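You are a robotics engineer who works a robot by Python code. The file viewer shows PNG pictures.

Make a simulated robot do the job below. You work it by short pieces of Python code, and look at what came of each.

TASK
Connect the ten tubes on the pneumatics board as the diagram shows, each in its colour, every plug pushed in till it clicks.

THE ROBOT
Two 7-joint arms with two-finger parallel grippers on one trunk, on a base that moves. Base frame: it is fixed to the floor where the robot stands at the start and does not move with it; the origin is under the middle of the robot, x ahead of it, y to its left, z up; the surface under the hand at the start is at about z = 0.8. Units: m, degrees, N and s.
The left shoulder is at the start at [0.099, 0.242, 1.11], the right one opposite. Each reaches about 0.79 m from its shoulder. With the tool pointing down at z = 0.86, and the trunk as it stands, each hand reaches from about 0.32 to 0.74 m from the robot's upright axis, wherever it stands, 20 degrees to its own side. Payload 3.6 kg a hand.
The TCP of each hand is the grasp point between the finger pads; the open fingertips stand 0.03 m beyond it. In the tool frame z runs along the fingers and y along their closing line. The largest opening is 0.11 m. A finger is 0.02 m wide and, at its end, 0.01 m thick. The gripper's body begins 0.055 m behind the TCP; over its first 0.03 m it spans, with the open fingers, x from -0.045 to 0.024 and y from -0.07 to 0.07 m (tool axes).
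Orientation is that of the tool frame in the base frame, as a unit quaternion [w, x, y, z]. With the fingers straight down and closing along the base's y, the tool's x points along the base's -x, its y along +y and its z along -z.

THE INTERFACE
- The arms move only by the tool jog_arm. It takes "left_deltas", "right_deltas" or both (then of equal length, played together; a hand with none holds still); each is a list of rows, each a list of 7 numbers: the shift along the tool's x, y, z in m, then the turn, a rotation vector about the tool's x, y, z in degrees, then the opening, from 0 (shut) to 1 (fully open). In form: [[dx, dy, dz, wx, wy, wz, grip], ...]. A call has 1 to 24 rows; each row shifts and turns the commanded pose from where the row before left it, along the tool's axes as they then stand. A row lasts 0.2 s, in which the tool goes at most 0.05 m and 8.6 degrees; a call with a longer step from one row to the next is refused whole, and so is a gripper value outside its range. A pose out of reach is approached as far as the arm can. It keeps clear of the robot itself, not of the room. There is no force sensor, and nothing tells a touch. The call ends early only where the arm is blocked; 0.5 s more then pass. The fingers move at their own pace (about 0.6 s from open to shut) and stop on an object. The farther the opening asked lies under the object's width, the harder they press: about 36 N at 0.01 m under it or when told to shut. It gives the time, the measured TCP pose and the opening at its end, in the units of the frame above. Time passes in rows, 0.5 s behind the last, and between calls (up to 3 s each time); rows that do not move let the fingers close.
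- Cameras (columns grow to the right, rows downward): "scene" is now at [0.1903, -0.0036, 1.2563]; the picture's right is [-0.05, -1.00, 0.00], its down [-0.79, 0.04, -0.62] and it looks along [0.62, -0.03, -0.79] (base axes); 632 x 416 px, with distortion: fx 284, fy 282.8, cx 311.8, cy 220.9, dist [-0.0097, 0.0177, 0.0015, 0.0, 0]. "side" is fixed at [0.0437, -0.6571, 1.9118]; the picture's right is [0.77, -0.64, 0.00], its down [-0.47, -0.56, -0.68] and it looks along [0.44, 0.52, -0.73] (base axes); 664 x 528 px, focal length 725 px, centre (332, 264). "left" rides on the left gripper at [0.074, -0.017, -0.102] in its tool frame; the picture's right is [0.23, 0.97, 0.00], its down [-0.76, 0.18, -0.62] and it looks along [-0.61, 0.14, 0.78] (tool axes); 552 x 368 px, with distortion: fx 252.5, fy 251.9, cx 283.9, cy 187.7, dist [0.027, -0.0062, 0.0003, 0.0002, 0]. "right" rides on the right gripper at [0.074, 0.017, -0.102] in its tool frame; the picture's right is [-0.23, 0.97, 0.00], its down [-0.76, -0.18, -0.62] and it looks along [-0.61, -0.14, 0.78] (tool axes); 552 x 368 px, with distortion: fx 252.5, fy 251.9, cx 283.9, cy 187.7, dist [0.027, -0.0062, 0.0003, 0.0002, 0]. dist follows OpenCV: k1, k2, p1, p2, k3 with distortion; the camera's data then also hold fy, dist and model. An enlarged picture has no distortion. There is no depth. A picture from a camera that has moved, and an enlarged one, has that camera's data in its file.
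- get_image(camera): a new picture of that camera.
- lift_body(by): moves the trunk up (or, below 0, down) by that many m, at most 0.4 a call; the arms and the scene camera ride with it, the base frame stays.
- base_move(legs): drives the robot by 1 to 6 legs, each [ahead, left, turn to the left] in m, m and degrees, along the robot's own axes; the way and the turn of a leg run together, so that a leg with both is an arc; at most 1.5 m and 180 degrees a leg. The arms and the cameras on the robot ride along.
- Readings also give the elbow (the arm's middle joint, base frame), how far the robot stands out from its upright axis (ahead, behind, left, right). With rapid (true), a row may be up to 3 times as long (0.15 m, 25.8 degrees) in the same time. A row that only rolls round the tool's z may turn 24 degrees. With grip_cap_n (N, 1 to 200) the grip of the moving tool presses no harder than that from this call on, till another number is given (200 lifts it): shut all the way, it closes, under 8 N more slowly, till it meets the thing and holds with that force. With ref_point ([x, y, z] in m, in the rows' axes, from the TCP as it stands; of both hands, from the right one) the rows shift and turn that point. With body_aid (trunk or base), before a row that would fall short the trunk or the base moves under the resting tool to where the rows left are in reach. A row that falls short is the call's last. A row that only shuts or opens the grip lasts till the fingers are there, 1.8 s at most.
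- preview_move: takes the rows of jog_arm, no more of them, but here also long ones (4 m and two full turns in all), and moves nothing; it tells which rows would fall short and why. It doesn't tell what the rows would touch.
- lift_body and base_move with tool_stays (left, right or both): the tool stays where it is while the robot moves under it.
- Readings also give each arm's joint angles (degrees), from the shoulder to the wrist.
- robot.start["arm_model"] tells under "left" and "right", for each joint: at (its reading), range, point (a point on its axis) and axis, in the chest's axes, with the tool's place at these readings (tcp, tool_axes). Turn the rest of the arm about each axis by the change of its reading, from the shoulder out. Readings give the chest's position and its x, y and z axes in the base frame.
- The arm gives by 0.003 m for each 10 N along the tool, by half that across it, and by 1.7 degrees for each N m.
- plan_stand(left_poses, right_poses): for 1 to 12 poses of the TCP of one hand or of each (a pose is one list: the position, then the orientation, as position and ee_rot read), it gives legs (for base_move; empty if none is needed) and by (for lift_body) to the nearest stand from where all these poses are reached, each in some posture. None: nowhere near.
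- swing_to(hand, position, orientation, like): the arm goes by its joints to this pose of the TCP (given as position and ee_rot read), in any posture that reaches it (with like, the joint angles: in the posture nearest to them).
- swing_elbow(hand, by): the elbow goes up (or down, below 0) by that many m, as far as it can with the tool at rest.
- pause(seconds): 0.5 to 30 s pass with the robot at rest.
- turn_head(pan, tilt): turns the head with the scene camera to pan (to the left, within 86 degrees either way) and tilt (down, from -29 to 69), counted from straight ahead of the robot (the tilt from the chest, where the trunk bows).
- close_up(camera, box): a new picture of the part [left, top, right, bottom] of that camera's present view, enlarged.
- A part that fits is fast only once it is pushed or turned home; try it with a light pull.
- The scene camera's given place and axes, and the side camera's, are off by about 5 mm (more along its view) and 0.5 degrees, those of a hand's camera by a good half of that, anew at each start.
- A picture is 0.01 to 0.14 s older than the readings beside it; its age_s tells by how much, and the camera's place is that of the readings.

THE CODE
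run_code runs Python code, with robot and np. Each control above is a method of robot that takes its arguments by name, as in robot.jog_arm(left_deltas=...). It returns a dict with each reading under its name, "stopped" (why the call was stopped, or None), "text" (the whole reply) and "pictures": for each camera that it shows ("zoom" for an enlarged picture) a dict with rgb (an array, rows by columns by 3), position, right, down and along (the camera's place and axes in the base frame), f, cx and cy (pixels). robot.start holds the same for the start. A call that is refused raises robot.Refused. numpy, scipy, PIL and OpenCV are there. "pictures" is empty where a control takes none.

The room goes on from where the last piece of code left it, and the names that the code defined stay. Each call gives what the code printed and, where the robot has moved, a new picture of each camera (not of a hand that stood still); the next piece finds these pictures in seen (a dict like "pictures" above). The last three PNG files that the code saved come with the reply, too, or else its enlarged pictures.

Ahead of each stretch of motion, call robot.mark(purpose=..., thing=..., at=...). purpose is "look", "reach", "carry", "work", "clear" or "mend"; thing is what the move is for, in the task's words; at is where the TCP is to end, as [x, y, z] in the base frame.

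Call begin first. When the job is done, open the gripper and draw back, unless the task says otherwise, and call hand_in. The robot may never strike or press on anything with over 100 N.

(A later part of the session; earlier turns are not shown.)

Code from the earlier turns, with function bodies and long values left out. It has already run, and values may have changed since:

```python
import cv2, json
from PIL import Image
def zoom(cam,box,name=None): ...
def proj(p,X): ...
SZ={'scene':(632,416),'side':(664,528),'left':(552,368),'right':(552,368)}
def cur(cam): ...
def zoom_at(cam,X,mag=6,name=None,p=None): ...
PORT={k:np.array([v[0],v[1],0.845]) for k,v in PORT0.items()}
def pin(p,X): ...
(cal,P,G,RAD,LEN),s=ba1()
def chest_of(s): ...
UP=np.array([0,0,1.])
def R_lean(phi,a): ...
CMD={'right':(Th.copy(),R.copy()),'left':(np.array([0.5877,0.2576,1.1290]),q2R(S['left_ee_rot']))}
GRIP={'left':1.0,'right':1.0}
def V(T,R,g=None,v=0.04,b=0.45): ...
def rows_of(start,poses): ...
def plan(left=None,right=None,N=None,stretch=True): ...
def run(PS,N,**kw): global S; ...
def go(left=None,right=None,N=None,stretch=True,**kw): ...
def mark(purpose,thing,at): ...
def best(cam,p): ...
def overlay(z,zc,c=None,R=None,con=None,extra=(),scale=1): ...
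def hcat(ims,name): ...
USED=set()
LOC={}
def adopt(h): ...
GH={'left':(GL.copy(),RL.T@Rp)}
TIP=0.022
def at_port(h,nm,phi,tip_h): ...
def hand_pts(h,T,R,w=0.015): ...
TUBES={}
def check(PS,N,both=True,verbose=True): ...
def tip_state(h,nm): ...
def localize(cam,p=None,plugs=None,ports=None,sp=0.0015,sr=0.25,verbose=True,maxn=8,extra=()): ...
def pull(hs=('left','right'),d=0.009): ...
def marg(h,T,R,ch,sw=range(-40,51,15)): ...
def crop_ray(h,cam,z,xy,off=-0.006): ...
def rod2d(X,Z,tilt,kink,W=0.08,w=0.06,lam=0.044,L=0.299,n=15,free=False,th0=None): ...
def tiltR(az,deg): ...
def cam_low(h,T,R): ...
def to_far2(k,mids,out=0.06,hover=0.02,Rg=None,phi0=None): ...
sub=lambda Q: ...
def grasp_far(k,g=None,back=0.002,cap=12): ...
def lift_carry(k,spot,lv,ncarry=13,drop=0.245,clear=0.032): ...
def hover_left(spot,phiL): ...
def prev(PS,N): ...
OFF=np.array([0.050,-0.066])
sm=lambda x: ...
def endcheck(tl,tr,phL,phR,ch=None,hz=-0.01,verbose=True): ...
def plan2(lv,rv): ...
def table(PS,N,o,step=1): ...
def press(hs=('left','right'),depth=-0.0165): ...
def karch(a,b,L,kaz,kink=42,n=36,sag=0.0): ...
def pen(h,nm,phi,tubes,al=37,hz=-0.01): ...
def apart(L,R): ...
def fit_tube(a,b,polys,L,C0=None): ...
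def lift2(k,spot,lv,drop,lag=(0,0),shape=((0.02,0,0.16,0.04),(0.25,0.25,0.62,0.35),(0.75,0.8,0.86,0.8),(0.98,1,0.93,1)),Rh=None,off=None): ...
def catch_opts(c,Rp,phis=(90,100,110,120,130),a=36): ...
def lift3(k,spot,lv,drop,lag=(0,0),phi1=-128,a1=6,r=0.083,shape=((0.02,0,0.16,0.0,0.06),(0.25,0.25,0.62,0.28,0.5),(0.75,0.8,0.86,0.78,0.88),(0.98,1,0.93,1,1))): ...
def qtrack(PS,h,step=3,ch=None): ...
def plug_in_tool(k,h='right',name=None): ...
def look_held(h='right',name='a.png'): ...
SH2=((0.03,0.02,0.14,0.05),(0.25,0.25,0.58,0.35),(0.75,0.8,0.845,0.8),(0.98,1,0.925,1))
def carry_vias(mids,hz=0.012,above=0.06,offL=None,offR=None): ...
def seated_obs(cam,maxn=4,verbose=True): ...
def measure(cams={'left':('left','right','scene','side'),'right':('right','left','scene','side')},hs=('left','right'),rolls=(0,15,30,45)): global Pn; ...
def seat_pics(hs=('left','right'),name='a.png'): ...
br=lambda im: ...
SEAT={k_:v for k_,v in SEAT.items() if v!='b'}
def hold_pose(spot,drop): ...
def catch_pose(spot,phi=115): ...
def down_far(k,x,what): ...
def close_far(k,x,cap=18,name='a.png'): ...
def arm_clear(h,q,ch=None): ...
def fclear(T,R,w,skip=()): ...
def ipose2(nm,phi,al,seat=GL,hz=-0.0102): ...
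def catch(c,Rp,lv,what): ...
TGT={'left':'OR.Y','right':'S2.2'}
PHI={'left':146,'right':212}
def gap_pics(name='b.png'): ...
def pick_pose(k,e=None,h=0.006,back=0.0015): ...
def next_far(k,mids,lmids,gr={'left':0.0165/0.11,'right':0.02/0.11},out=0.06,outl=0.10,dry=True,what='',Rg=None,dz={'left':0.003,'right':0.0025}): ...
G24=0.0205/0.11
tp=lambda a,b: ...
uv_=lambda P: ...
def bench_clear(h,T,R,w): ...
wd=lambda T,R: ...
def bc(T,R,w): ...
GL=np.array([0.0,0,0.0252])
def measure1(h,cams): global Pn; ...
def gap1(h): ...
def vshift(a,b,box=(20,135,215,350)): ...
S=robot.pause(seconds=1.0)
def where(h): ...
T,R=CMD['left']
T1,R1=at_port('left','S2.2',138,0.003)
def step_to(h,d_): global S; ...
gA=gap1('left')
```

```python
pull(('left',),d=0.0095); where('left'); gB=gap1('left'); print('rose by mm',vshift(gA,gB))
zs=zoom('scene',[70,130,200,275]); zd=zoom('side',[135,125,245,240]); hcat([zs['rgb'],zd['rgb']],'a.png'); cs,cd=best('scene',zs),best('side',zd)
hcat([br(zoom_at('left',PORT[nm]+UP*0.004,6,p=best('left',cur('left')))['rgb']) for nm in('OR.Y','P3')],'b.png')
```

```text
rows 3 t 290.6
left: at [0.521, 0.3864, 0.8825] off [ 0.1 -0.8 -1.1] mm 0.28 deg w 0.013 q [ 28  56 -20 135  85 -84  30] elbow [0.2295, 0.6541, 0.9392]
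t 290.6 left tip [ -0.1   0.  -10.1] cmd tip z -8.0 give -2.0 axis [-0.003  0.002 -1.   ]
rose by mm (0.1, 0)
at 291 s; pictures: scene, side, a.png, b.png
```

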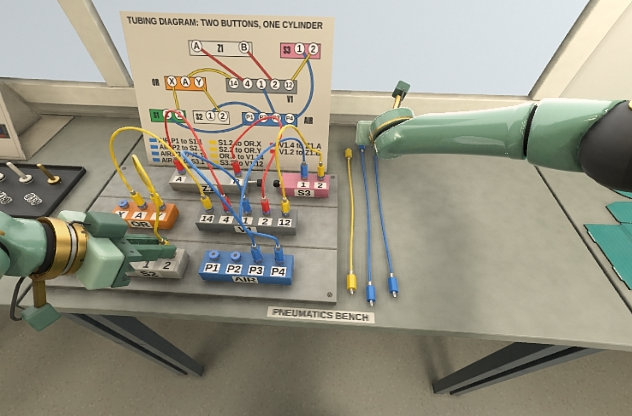

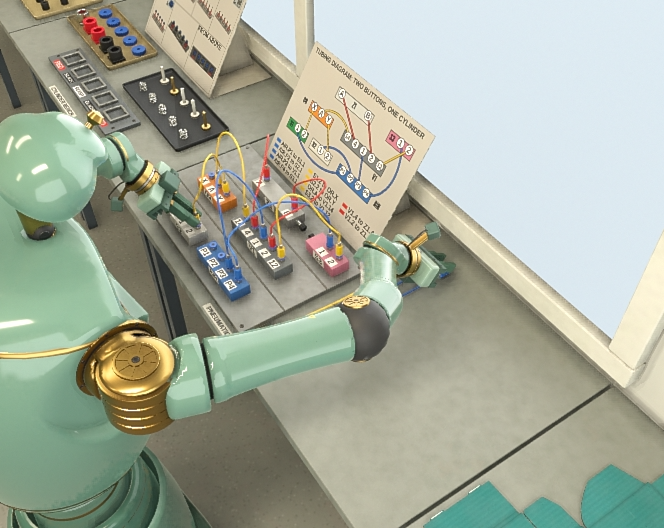

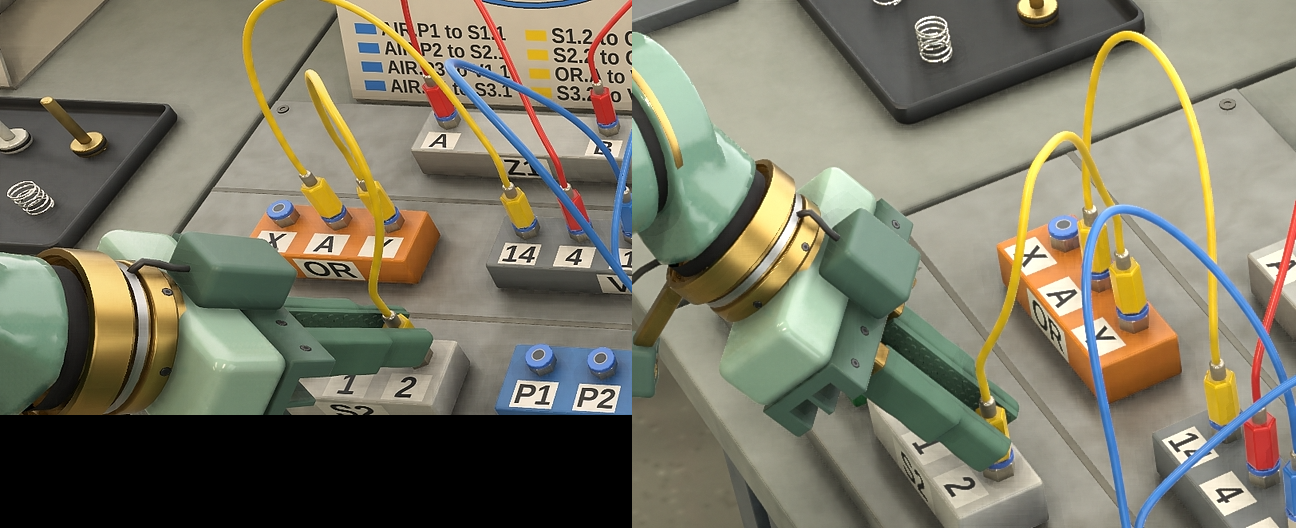

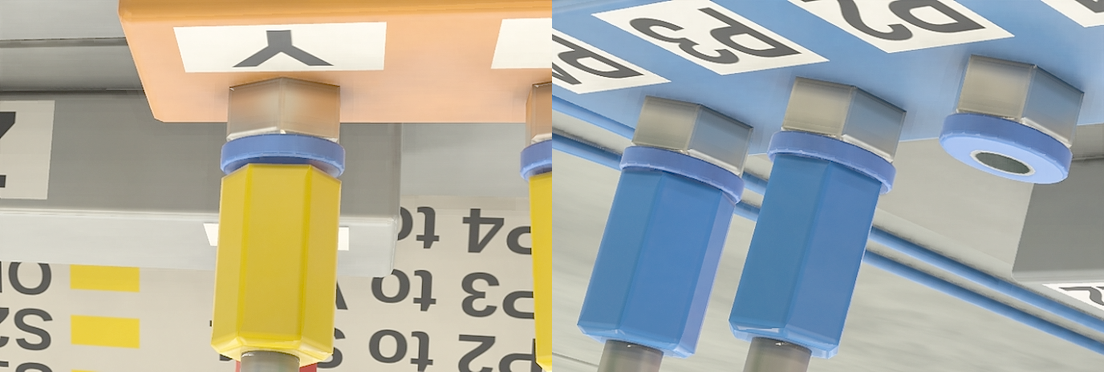

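```python
def gap_sheet(cam,names,name='a.png',half=0.013,px=260,gam=0.7):
    p=cur(cam); pc=best(cam,p); ims=[]; W,H=SZ[cam]
    for nm in names:
        X=PORT[nm]+UP*0.001; d=(X-pc['position'])@pc['along']; u=proj(pc,X)
        if d<0.03 or not(0<u[0]<W and 0<u[1]<H): continue
        z=zoom_at(cam,X,6,p=pc); zc=best(cam,z); u=pin(zc,X)[0]; up=pin(zc,X+UP*0.01)[0]-u; sc=px/2/(half*z['f']/d)
        M=cv2.getRotationMatrix2D((float(u[0]),float(u[1])),float(np.degrees(np.arctan2(up[0],-up[1]))),sc); M[:,2]+=np.array([px/2,px/2])-u
        im=cv2.warpAffine(z['rgb'],M,(px,px),flags=cv2.INTER_CUBIC); im=np.ascontiguousarray(np.clip((im/255.)**gam*255,0,255).astype(np.uint8))
        D=X-pc['position']; cv2.putText(im,'%s %d'%(nm,np.degrees(np.arcsin(-D[2]/np.linalg.norm(D)))),(4,px-8),0,0.6,(0,0,0),2); ims.append(im)
    rows=[ims[i:i+5] for i in range(0,len(ims),5)]; Image.fromarray(np.vstack([np.hstack(r+[np.zeros_like(r[0])]*(5-len(r))) for r in rows])).save(name)
gap_sheet('left',['OR.Y','OR.A','S2.2','P3','P4','V1.12','V1.2','V1.1'],'a.png')
gap_sheet('side',sorted(USED),'b.png')
```

```text
at 291 s; pictures: a.png, b.png
```

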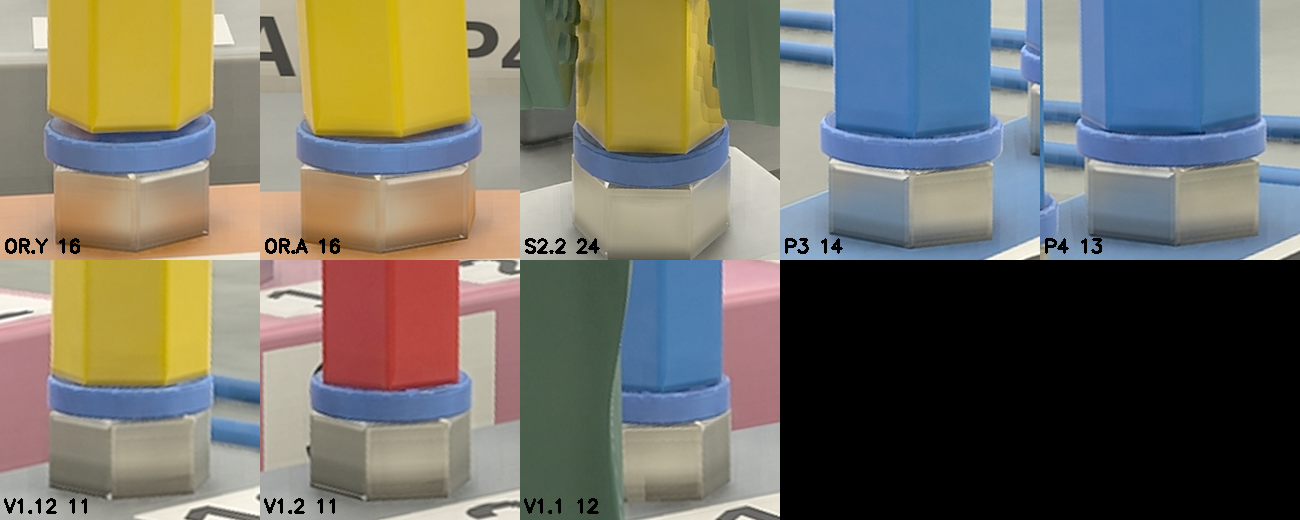

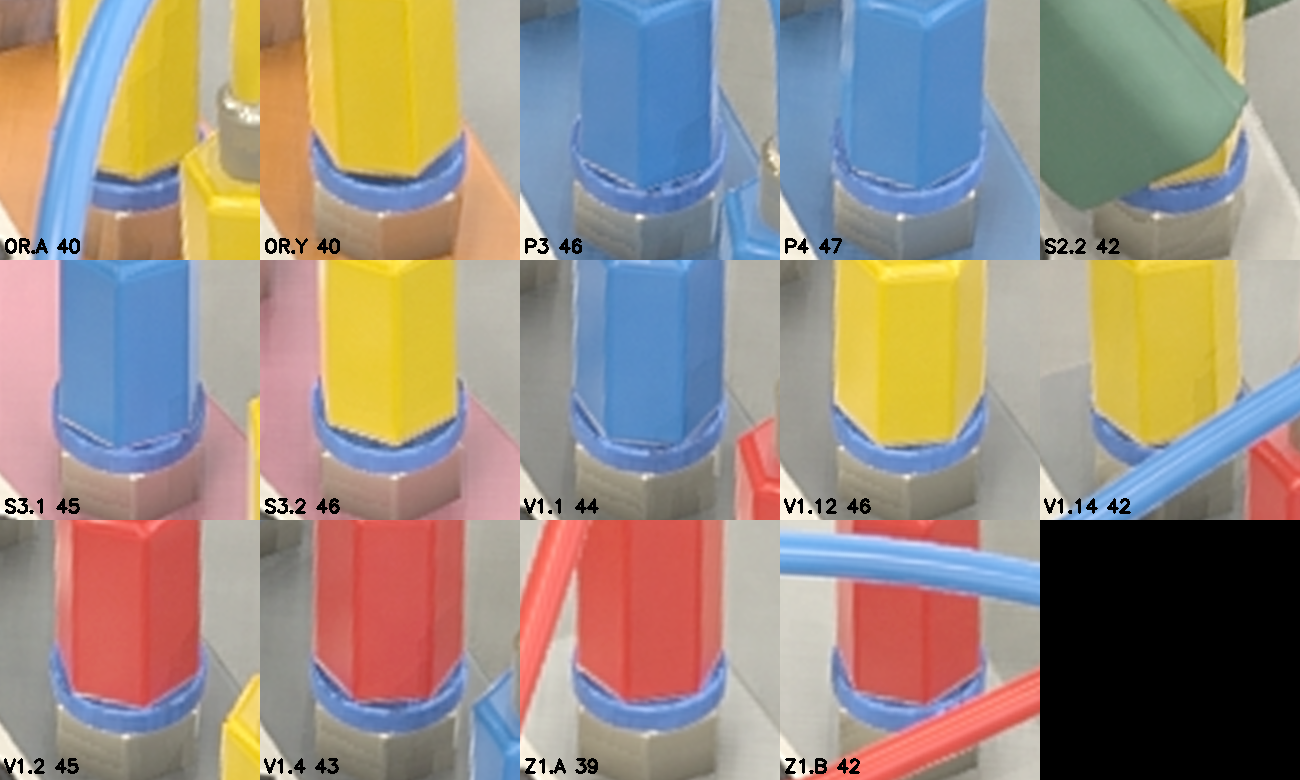

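```python
Y3p=[(cs,[(386,312),(374,288),(379,245),(378,210),(362,170),(342,125),(322,88),(311,75),(313,95),(335,135),(358,168)]),
     (cd,sub([(985,395),(982,365),(1000,320),(1016,270),(1025,210),(1038,165),(1065,137),(1085,152),(1100,195),(1116,230),(1122,250)]))]
A_,B_=PORT['S2.2']+UP*0.034,PORT['OR.Y']+UP*0.034
TUBES['Y3']=fit_tube('S2.2','OR.Y',Y3p,0.296,np.array([A_,(0.534,0.377,0.905),(0.55,0.38,0.94),(0.565,0.39,0.98),(0.59,0.405,1.005),(0.615,0.415,0.97),(0.633,0.42,0.92),B_])); print(np.round(TUBES['Y3'][::5],3))
segs=[s for C in TUBES.values() for s in zip(C[:-1],C[1:])]; hcat([overlay(zs,cs,extra=segs),overlay(zd,cd,extra=segs)],'a.png')
SEAT['S2.2']='y'
def tclear(h,T,R,w):
    P,r=hand_pts(h,T,R,w); return {k_:int(1000*(np.linalg.norm(P[:,None]-C[None,4:-4],axis=2)-r[:,None]-0.002).min()) for k_,C in TUBES.items() if (np.linalg.norm(P[:,None]-C[None,4:-4],axis=2)-r[:,None]).min()<0.03}
def shoulder_pose(nm,phi,a,hz=0.0245,n=0.001):
    R=R_lean(phi,a); l=np.array([np.cos(np.radians(phi)),np.sin(np.radians(phi)),0]); return PORT[nm]+UP*hz-l*n-R@np.array([0.01,0,0.03]),R
for a in(42,48,54):
    for phi in(128,134,140):
        T,R=shoulder_pose('OR.Y',phi,a); print(a,phi,fclear(T,R,0.013,('OR.Y',)),tclear('left',T,R,0.013),cam_low('left',T,R),marg('left',T,R,chest_of(S)))
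```

```text
[[0.533 0.376 0.862]
 [0.533 0.374 0.901]
 [0.535 0.363 0.928]
 [0.542 0.353 0.954]
 [0.552 0.354 0.981]
 [0.57  0.364 1.001]
 [0.593 0.38  1.   ]
 [0.609 0.395 0.981]
 [0.619 0.406 0.956]
 [0.626 0.412 0.928]
 [0.635 0.417 0.901]
 [0.639 0.421 0.862]]
42 128 [np.float64(15.8), np.float64(10.5), np.float64(0.5)] {'Y2': 3, 'Y3': 0} 116.9 39
42 134 [np.float64(14.9), np.float64(9.4), np.float64(2.9)] {'Y2': 7, 'Y3': 0} 116.9 36
42 140 [np.float64(14.2), np.float64(8.8), np.float64(5.3)] {'Y2': 10, 'Y3': 0} 116.9 32
48 128 [np.float64(14.3), np.float64(8.1), np.float64(0.1)] {'Y2': 5, 'Y3': 1} 102.1 38
48 134 [np.float64(13.8), np.float64(7.4), np.float64(3.0)] {'Y2': 7, 'Y3': 1} 102.1 34
48 140 [np.float64(13.3), np.float64(7.2), np.float64(5.3)] {'Y2': 9, 'Y3': 0} 102.1 31
54 128 [np.float64(12.4), np.float64(5.7), np.float64(0.2)] {'Y2': 3, 'Y3': 0} 86.1 38
54 134 [np.float64(12.1), np.float64(5.4), np.float64(2.9)] {'Y2': 6, 'Y3': 0} 86.1 34
54 140 [np.float64(12.1), np.float64(5.7), np.float64(5.4)] {'Y2': 8, 'Y3': 0} 86.1 30
at 291 s; pictures: a.png
```

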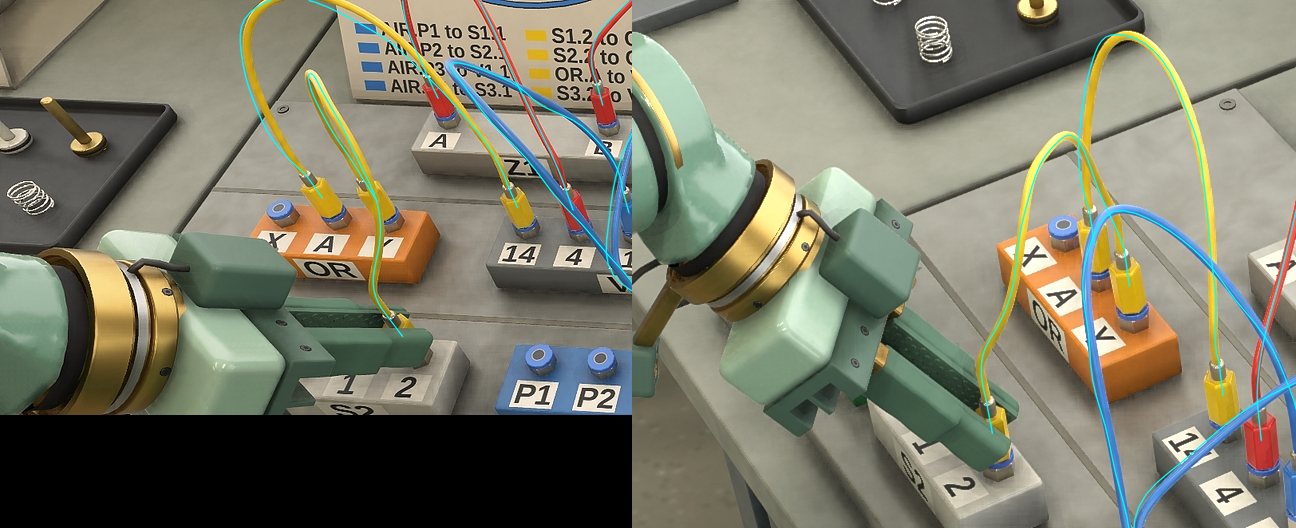

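```python
import inspect, types
names=[k for k,v in globals().items() if isinstance(v,types.FunctionType)]
print(len(names)); print(names)
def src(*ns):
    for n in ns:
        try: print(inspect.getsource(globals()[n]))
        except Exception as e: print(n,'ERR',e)
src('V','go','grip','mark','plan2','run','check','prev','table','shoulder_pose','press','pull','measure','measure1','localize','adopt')
```

```text
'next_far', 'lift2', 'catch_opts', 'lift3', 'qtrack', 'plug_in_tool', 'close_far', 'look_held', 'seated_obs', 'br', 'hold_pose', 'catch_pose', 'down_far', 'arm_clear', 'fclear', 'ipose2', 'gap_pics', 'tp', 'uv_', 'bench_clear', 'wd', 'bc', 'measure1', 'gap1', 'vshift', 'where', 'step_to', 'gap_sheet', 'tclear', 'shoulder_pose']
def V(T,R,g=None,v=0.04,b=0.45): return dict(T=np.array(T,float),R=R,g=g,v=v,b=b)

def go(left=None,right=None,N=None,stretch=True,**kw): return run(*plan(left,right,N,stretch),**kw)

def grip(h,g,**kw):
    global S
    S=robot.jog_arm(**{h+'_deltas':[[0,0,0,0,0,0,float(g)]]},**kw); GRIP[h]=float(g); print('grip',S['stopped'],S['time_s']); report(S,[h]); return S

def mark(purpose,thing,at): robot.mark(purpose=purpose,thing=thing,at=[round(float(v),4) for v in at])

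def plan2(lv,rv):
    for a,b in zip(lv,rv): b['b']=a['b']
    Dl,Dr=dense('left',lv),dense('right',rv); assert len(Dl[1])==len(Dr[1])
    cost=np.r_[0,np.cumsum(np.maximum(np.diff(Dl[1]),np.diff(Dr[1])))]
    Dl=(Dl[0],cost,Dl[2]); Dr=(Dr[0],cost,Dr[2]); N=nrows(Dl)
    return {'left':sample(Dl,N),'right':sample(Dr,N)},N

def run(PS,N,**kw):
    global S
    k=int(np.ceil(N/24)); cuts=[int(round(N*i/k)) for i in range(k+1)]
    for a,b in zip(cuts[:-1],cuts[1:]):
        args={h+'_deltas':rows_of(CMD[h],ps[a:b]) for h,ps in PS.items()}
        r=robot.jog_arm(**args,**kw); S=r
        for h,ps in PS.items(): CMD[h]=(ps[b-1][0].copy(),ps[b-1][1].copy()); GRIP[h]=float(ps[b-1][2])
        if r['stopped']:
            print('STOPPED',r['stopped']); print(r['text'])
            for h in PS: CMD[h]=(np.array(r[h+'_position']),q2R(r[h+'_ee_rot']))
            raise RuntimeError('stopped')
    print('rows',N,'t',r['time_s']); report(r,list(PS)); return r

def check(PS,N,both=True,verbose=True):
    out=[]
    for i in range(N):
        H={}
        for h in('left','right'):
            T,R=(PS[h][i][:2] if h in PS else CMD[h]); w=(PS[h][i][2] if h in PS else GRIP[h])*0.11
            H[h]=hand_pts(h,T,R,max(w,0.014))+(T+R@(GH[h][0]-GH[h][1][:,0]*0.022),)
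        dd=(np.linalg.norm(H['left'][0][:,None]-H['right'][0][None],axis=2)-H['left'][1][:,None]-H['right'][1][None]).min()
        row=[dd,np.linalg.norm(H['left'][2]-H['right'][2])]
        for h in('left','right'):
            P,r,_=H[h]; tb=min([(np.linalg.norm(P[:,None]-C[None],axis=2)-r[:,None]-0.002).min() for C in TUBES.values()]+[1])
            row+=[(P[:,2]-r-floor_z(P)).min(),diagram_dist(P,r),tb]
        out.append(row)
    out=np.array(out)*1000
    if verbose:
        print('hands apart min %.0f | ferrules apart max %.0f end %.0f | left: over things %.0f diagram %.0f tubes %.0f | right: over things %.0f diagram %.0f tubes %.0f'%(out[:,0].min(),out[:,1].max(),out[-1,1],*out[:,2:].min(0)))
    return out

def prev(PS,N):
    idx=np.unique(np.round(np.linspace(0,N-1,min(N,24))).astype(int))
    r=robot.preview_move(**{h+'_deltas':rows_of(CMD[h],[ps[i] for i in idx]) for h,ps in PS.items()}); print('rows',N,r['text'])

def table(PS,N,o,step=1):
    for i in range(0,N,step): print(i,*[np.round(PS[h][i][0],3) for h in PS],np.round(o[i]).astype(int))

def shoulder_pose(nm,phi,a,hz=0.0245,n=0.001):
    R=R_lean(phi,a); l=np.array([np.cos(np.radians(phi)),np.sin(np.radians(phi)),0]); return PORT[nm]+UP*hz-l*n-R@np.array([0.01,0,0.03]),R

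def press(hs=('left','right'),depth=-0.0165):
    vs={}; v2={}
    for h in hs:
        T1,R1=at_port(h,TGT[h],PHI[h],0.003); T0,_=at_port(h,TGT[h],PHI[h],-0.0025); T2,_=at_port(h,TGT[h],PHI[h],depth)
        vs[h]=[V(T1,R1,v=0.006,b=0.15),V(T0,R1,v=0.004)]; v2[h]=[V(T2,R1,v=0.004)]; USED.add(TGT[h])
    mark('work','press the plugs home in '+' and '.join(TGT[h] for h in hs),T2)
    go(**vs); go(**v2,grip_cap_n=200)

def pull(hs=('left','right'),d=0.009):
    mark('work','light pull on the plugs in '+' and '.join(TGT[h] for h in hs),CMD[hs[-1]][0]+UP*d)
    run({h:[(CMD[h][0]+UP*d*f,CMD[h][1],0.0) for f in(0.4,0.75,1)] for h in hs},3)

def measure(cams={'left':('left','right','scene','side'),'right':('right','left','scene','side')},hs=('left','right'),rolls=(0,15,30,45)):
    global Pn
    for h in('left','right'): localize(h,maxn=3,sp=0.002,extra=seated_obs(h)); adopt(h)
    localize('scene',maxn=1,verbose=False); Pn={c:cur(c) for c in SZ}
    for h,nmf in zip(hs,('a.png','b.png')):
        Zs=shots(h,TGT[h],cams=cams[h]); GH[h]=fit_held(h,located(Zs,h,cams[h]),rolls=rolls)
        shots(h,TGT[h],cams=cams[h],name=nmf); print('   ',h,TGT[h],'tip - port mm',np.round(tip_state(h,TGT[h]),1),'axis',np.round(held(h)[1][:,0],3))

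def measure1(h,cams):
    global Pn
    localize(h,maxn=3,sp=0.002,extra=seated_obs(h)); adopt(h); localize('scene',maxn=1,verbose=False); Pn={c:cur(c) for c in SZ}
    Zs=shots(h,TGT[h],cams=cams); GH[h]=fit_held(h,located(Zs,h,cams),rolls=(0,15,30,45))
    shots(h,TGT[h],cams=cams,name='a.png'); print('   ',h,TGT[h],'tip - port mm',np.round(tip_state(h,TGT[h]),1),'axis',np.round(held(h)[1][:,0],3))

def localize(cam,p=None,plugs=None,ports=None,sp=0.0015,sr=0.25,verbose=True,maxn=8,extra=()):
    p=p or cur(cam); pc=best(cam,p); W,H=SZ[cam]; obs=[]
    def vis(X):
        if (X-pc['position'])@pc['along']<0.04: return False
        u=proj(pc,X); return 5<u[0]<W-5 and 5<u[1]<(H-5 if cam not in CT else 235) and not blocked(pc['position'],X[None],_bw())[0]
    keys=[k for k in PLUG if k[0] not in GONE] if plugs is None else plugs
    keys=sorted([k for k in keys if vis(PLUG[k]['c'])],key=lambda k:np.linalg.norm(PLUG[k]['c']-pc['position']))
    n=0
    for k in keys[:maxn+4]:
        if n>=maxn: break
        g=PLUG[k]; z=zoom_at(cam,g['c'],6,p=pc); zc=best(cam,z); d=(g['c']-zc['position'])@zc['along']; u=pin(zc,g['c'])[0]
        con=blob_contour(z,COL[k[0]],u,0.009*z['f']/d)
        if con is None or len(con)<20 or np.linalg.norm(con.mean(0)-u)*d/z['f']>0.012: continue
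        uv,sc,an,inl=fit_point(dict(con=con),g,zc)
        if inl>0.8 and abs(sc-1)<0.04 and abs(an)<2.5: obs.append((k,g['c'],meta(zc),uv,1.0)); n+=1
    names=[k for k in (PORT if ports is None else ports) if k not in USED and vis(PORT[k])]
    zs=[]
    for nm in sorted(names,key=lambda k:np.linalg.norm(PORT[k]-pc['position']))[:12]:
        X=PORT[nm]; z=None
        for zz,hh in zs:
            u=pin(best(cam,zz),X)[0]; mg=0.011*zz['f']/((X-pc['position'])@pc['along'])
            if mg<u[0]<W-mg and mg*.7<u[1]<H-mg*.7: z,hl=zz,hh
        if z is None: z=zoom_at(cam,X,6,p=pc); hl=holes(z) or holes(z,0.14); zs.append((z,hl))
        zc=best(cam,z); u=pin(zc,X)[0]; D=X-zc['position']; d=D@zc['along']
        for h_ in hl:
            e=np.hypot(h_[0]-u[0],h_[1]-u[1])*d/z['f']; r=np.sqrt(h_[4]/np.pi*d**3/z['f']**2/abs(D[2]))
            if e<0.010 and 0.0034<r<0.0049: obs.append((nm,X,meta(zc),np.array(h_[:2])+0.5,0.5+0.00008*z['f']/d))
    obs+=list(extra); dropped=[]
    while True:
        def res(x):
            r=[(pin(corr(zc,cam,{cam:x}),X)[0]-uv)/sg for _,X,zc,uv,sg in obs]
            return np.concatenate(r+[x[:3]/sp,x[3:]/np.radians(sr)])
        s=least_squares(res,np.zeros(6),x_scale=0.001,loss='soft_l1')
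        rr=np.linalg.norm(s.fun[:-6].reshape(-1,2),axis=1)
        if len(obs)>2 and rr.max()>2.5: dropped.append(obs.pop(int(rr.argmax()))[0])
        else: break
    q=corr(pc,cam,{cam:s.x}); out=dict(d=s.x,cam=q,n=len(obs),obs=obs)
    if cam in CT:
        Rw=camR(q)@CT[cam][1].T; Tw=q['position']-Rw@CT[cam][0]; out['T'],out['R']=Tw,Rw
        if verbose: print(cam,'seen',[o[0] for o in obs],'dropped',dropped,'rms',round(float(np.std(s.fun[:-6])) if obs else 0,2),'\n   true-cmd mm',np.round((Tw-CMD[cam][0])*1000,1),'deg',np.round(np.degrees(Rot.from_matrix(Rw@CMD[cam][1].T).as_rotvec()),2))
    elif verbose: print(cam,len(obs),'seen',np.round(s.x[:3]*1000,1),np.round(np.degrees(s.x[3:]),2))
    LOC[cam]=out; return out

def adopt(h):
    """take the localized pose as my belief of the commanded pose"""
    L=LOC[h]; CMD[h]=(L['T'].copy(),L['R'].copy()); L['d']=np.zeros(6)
at 291 s; pictures: none, as the robot has not moved
```

```python
print(S['text'])
P_={c:cur(c) for c in SZ}
def sv(im,name): Image.fromarray(im).save(name)
sv(np.hstack([P_['left']['rgb'],P_['right']['rgb']]),'a.png')
z=zoom('scene',[60,0,460,263]); sv(z['rgb'],'b.png')
z=zoom_at('side',np.array([0.58,0.36,0.92]),3); sv(z['rgb'],'c.png')
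print(CMD,GRIP,GH)
```

```text
time_s: 290.6
left_position: [0.521, 0.3864, 0.8825]
left_ee_rot: [0.321, 0.34, 0.876, -0.122]
left_width: 0.013
left_joint angles: [28.0, 56.3, -20.4, 135.2, 84.6, -84.1, 29.8]
left_elbow: [0.2295, 0.6541, 0.9392]
right_position: [0.8479, -0.0277, 0.847]
right_ee_rot: [0.023, 0.882, -0.046, 0.469]
right_width: 0.0204
right_joint angles: [99.2, 25.4, -114.5, 69.4, 43.7, -53.2, -71.8]
right_elbow: [0.4881, -0.1784, 1.076]
left joints allow a turn about the tool's z of: [200.0, -140.0]
trunk travel left (down, up): [-0.224, 0.539]
robot x, y, heading: [0.0795, 0.1511, 3.3]
stands out: [0.791, 0.328, 0.573, 0.429]
chest position: [0.1603, 0.1554, 1.1109]
chest axes: [[0.9732, 0.0496, -0.2246], [-0.051, 0.9987, -0.0001], [0.2243, 0.0116, 0.9744]]
head pan, tilt: [-5.0, 52.0]
{'right': (array([ 0.8492, -0.0285,  0.8449]), array([[ 0.5544, -0.1042,  0.8257],
       [-0.0589, -0.9946, -0.0859],
       [ 0.8302, -0.001 , -0.5575]])), 'left': (array([0.5209, 0.3872, 0.8836]), array([[-0.5622,  0.6723,  0.4817],
       [ 0.5137,  0.7403, -0.4337],
       [-0.6482,  0.0036, -0.7615]]))} {'left': 0.0, 'right': 0.18636363636363637} {'left': (array([0.    , 0.    , 0.0258]), array([[ 0.6482,  0.0429, -0.7603],
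       [-0.0036,  0.9986,  0.0533],
       [ 0.7615, -0.0318,  0.6474]])), 'right': (array([-0.0043, -0.0001,  0.0282]), array([[ 0.5549,  0.0525, -0.8303],
       [ 0.0012,  0.998 ,  0.0639],
       [ 0.8319, -0.0364,  0.5537]]))}
at 291 s; pictures: a.png, b.png, c.png
```

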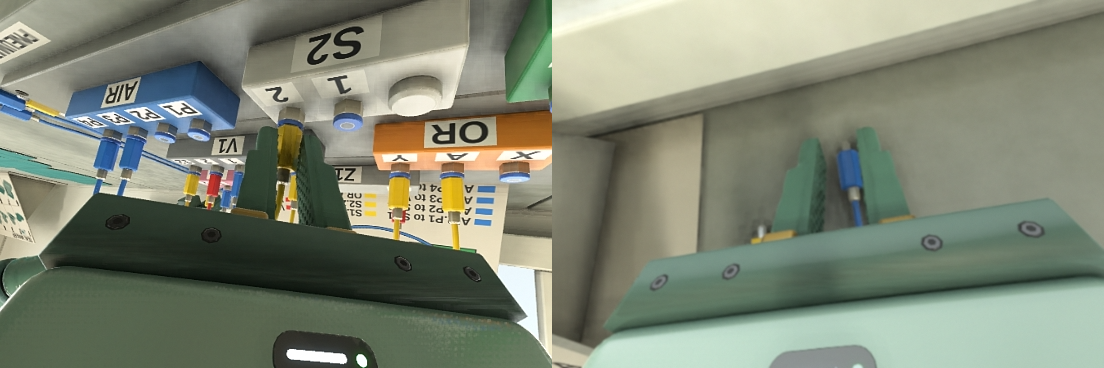

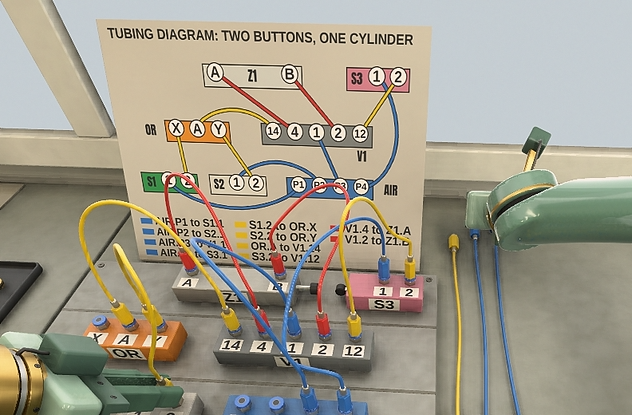

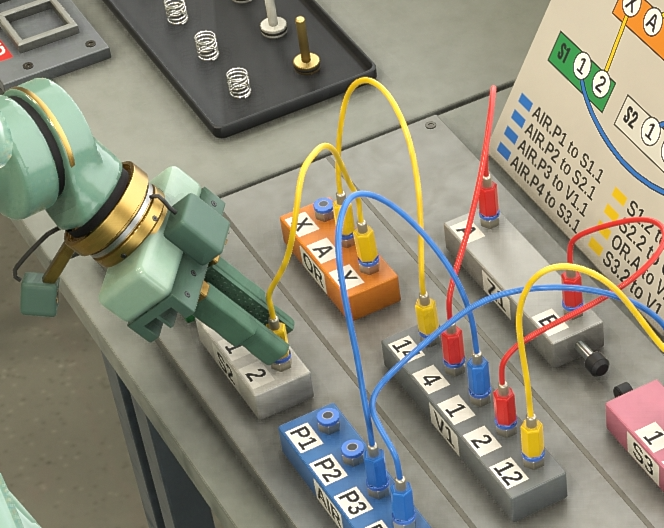

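```python
gap_sheet('left',['OR.Y','OR.A','V1.14','V1.4','V1.1','P3','P4','S2.2'],name='a.png',px=300)
z=zoom_at('left',(PORT['OR.Y']+PORT['OR.A'])/2+UP*0.008,6); sv(br(z['rgb']),'b.png')
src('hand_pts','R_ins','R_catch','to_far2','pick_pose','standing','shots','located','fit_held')
print(TIP,RAD,LEN,GL,OFF,SH2,G24)
```

```text
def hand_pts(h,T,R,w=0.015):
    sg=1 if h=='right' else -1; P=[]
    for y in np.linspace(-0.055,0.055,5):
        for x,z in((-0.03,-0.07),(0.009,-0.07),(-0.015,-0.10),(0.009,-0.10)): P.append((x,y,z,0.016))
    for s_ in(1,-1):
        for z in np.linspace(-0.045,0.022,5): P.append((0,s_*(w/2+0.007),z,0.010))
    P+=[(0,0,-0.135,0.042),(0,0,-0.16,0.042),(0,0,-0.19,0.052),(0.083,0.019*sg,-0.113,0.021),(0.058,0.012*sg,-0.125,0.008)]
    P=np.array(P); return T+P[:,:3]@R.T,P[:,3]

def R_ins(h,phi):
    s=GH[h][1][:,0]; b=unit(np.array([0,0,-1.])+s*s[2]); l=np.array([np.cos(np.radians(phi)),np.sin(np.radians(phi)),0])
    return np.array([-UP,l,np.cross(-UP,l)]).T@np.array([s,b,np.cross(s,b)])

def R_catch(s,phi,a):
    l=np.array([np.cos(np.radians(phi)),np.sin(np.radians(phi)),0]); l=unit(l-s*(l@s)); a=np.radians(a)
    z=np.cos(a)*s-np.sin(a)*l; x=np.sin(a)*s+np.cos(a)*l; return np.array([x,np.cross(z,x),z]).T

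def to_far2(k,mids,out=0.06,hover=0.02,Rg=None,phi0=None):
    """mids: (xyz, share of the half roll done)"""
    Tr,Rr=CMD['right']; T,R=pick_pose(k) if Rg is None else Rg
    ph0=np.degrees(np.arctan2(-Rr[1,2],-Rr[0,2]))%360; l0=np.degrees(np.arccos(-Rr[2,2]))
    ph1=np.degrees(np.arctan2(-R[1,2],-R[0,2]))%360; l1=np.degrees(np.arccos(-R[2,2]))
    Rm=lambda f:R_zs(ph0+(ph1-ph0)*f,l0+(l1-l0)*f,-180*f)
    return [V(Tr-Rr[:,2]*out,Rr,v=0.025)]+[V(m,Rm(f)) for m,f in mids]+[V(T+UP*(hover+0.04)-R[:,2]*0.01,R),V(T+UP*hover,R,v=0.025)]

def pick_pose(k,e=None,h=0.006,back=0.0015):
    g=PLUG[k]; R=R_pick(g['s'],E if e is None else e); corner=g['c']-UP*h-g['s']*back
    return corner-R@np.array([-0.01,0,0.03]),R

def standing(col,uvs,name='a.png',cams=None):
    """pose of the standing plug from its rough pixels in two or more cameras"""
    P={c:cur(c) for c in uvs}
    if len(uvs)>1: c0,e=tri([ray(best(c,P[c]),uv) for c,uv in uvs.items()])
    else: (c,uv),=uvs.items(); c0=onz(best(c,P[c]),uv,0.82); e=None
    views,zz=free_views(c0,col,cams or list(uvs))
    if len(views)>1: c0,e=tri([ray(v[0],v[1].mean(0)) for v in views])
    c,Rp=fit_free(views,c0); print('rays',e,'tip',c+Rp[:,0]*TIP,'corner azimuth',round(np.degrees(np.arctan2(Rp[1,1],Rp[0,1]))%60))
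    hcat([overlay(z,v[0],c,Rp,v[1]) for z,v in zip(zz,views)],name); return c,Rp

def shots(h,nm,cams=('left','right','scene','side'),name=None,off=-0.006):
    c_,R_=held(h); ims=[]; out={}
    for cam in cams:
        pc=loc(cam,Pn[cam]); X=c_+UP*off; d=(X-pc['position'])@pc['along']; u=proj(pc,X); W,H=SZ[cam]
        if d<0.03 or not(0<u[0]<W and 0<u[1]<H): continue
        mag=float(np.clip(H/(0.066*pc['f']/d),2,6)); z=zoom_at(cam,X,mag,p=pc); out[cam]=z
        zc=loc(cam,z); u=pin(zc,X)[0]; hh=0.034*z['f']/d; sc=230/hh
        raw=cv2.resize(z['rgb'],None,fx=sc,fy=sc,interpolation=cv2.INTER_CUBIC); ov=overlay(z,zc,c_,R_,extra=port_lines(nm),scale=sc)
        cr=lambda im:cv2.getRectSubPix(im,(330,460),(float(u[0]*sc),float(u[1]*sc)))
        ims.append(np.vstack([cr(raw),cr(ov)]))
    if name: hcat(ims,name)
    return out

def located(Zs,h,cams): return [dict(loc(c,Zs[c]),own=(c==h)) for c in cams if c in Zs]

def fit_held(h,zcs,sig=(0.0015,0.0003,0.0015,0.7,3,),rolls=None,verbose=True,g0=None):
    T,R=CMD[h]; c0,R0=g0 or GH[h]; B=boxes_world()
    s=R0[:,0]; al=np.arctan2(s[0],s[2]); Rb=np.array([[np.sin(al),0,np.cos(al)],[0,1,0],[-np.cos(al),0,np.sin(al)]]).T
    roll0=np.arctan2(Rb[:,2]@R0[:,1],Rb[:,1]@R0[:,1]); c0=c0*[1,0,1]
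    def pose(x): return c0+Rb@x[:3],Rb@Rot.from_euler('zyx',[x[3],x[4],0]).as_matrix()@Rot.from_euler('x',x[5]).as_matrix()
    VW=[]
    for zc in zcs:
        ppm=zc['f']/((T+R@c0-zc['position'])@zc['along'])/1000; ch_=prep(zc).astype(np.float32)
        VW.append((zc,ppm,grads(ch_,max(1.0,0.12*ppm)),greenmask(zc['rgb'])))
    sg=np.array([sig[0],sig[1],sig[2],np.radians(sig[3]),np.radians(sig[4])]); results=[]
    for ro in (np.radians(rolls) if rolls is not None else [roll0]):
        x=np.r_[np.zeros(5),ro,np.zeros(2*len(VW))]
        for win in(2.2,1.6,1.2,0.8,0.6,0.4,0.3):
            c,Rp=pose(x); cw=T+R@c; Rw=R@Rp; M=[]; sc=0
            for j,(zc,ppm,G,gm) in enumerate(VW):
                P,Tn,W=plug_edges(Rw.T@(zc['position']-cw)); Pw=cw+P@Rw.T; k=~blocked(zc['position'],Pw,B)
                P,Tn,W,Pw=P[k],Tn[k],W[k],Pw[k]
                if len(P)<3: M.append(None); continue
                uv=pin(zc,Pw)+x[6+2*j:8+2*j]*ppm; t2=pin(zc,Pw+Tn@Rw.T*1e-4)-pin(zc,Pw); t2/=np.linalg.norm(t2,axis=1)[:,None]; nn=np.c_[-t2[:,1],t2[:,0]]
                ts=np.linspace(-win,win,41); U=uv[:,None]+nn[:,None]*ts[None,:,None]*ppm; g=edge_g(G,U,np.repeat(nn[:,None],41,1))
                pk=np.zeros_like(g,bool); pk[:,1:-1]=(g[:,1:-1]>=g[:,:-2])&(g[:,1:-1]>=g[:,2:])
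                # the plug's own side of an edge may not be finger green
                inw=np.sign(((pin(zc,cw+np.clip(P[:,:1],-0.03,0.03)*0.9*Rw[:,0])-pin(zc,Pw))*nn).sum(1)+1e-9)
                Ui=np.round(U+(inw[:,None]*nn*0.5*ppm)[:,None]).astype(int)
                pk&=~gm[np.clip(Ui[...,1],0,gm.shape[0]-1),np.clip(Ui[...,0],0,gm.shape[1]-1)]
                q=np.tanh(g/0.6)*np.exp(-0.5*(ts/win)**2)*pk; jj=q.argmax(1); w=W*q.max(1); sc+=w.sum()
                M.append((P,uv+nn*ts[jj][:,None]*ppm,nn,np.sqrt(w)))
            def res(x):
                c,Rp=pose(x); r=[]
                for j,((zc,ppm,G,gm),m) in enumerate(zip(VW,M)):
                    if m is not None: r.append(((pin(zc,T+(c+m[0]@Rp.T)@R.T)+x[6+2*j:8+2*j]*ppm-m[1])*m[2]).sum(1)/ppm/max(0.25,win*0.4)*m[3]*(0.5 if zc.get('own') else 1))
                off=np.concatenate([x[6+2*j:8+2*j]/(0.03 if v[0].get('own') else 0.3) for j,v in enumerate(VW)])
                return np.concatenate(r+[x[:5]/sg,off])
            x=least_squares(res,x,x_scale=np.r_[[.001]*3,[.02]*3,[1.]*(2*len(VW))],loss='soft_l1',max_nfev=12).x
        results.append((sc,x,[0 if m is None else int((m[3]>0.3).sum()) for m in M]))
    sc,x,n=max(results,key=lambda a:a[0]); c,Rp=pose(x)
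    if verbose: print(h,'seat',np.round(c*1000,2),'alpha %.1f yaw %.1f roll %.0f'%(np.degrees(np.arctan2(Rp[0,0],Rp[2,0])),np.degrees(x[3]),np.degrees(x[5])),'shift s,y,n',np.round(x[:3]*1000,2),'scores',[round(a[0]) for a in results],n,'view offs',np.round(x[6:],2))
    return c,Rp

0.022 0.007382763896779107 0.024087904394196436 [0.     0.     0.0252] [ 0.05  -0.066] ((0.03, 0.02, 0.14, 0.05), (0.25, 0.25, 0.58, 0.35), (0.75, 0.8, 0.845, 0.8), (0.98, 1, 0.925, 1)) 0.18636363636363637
at 291 s; pictures: a.png, b.png
```

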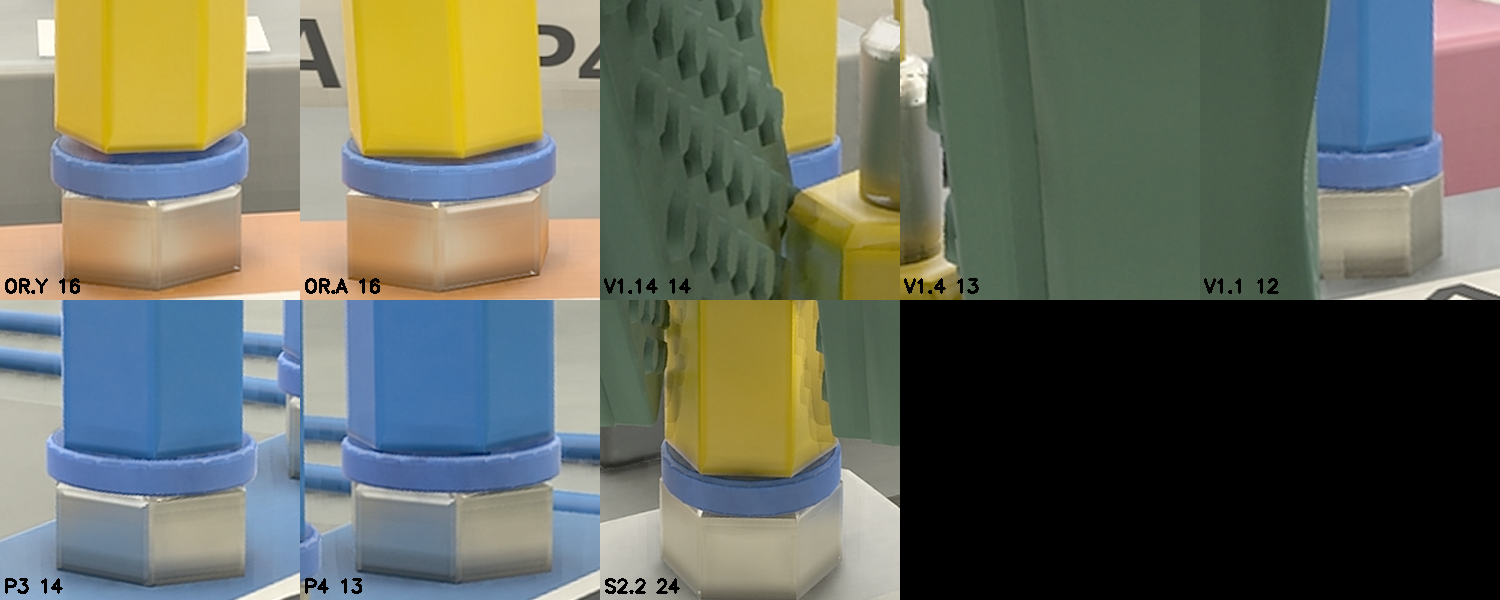

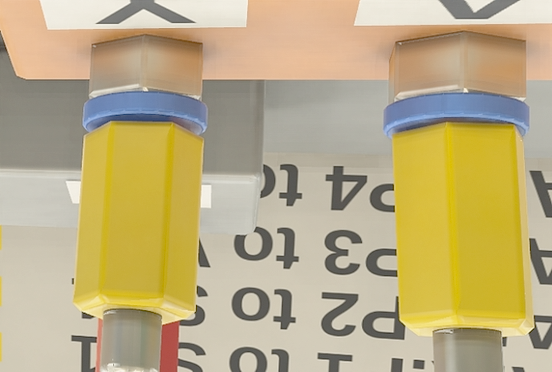

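```python
Ts,Rs=shoulder_pose('OR.Y',139,48); print(Ts, fclear(Ts,Rs,0.013,skip=('OR.Y',)), fclear(Ts-UP*0.002,Rs,0.008,skip=('OR.Y',)), tclear('left',Ts,Rs,0.013), marg('left',Ts,Rs,chest_of(S)))
Tl,Rl=CMD['left']; G0=dict(GRIP); C0=dict(CMD)
GRIP['left']=0.019/0.11; CMD['left']=(Tl-UP*0.002,Rl)
rel=[(CMD['left'][0],Rl,GRIP['left'])]*3
lv=[V(CMD['left'][0]-Rl[:,2]*0.05,Rl,v=0.02,b=0.35),V(Ts-Rs[:,2]*0.075+np.array([-0.005,0.008,-0.005]),Rs,g=0.013/0.11,v=0.035),V(Ts-Rs[:,2]*0.03+UP*0.002,Rs,v=0.02)]
PS,N=plan(lv); GRIP.update(G0); CMD.update(C0)
PS={'left':rel+PS['left']}; N+=3
o=check(PS,N)
for i in range(N):
    T,R,g=PS['left'][i][:3]; print(i,np.round(T,3),round(g*110),np.round(o[i,2:5]).astype(int),fclear(T,R,g*0.11),tclear('left',T,R,g*0.11))
prev(PS,N)
print(qtrack(PS,'left'))
```

```text
[0.628  0.4303 0.902 ] [np.float64(13.4), np.float64(7.2), np.float64(4.9)] [np.float64(12.6), np.float64(8.0), np.float64(7.3)] {'Y2': 8, 'Y3': 1} 31
hands apart min 362 | ferrules apart max 561 end 525 | left: over things 4 diagram 194 tubes 5 | right: over things 10 diagram 49 tubes 80
0 [0.521 0.387 0.882] 19 [  4 255   5] [np.float64(2.0), np.float64(5.4), np.float64(8.2)] {'Y3': 15}
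1 [0.521 0.387 0.882] 19 [  4 255   5] [np.float64(2.0), np.float64(5.4), np.float64(8.2)] {'Y3': 15}
2 [0.521 0.387 0.882] 19 [  4 255   5] [np.float64(2.0), np.float64(5.4), np.float64(8.2)] {'Y3': 15}
3 [0.516 0.391 0.889] 19 [ 11 261   6] [np.float64(2.0), np.float64(5.4), np.float64(8.2)] {'Y3': 15}
4 [0.508 0.399 0.903] 19 [ 25 275  14] [np.float64(11.8), np.float64(8.3), np.float64(9.8)] {'Y3': 15}
5 [0.506 0.412 0.918] 19 [ 40 283  19] [np.float64(27.5), np.float64(22.2), np.float64(14.9)] {'Y3': 19}
6 [0.525 0.431 0.929] 17 [ 52 271  25] [np.float64(37.1), np.float64(32.9), np.float64(23.3)] {'Y3': 25}
7 [0.549 0.45  0.937] 15 [ 60 255  49] [np.float64(57.3), np.float64(55.0), np.float64(50.5)] {}
8 [0.573 0.464 0.941] 14 [ 65 237  40] [np.float64(56.7), np.float64(52.9), np.float64(43.6)] {}
9 [0.594 0.462 0.937] 13 [ 62 218  19] [np.float64(41.0), np.float64(35.0), np.float64(25.1)] {'Y2': 19}
10 [0.605 0.451 0.928] 13 [ 53 202  10] [np.float64(27.9), np.float64(20.3), np.float64(12.1)] {'Y2': 10, 'Y3': 14}
11 [0.611 0.445 0.924] 13 [ 48 194   7] [np.float64(22.9), np.float64(15.3), np.float64(11.2)] {'Y2': 9, 'Y3': 7}
rows 12 every row is in reach
  2          err   0.0 margin    9 q [ 29  58 -23 135  83 -81  30] elbow [0.23 0.66 0.95]
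  5          err   0.0 margin    6 q [ 27  70 -17 138  91 -74  28] elbow [0.21 0.69 1.  ]
  8          err   0.0 margin    9 q [ 33  68 -15 122 101 -70  11] elbow [0.22 0.69 1.  ]
  11         err   0.0 margin   23 q [ 41  59 -23 116  95 -72  11] elbow [0.26 0.66 0.97]
[ 0.7153  1.0249 -0.3978  2.0166  1.6625 -1.2622  0.1931]
at 291 s; pictures: scene, side
```

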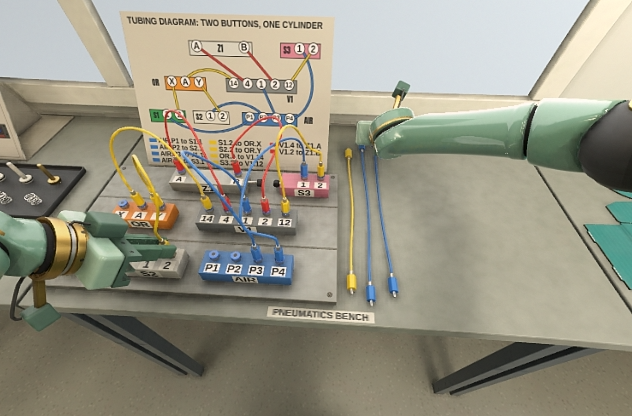

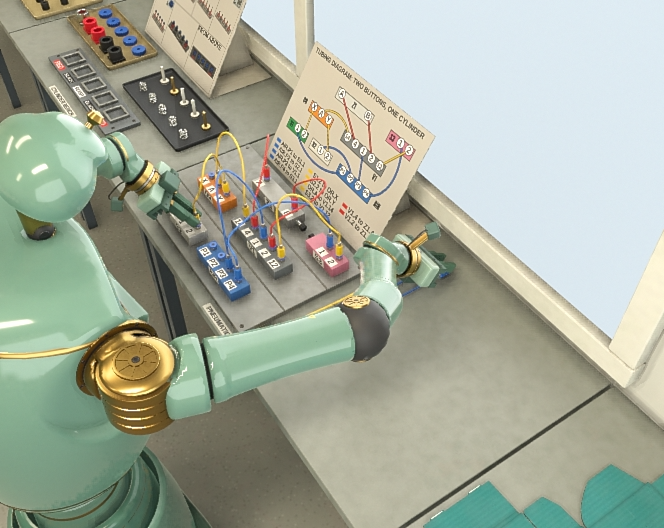

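```python
print([round(wd(*p[:2]),3) for p in PS['left']])
mark('clear','let go of the yellow plug in S2.2',PS['left'][5][0]); 
run({'left':PS['left'][:5]},5) if False else None
mark('reach','yellow plug in OR.Y, to press it fully home',Ts)
run(PS,N)
localize('left',maxn=3,sp=0.002,extra=seated_obs('left'))
p=cur('left'); sv(br(p['rgb']),'a.png')
z=zoom_at('left',PORT['OR.Y']+UP*0.02,3); sv(br(z['rgb']),'b.png')
z=zoom_at('side',np.array([0.58,0.4,0.92]),4); sv(z['rgb'],'c.png')
```

```text
[np.float64(0.284), np.float64(0.284), np.float64(0.284), np.float64(0.279), np.float64(0.27), np.float64(0.269), np.float64(0.29), np.float64(0.317), np.float64(0.343), np.float64(0.36), np.float64(0.367), np.float64(0.37)]
rows 12 t 293.6
left: at [0.6134, 0.4448, 0.9247] off [ 2.2 -0.1  0.7] mm 0.23 deg w 0.0128 q [ 38  53 -16 116  95 -80  12] elbow [0.2607, 0.6451, 0.9416]
   OR.A [1.1 0.7] 0.61
   OR.Y [2.6 0.1] 0.87
   V1.14 [3.  0.4] 0.84
   V1.4 [2.4 0.3] 0.93
   Z1.A [2.4 1. ] 0.8
left seen ['OR.X', 'OR.Y*', 'V1.14*', 'V1.4*', 'Z1.A*'] dropped [] rms 0.72 
   true-cmd mm [ 2.   1.5 -0.1] deg [-0.14 -0.2   0.08]
at 294 s; pictures: scene, left, side, a.png, b.png, c.png
```

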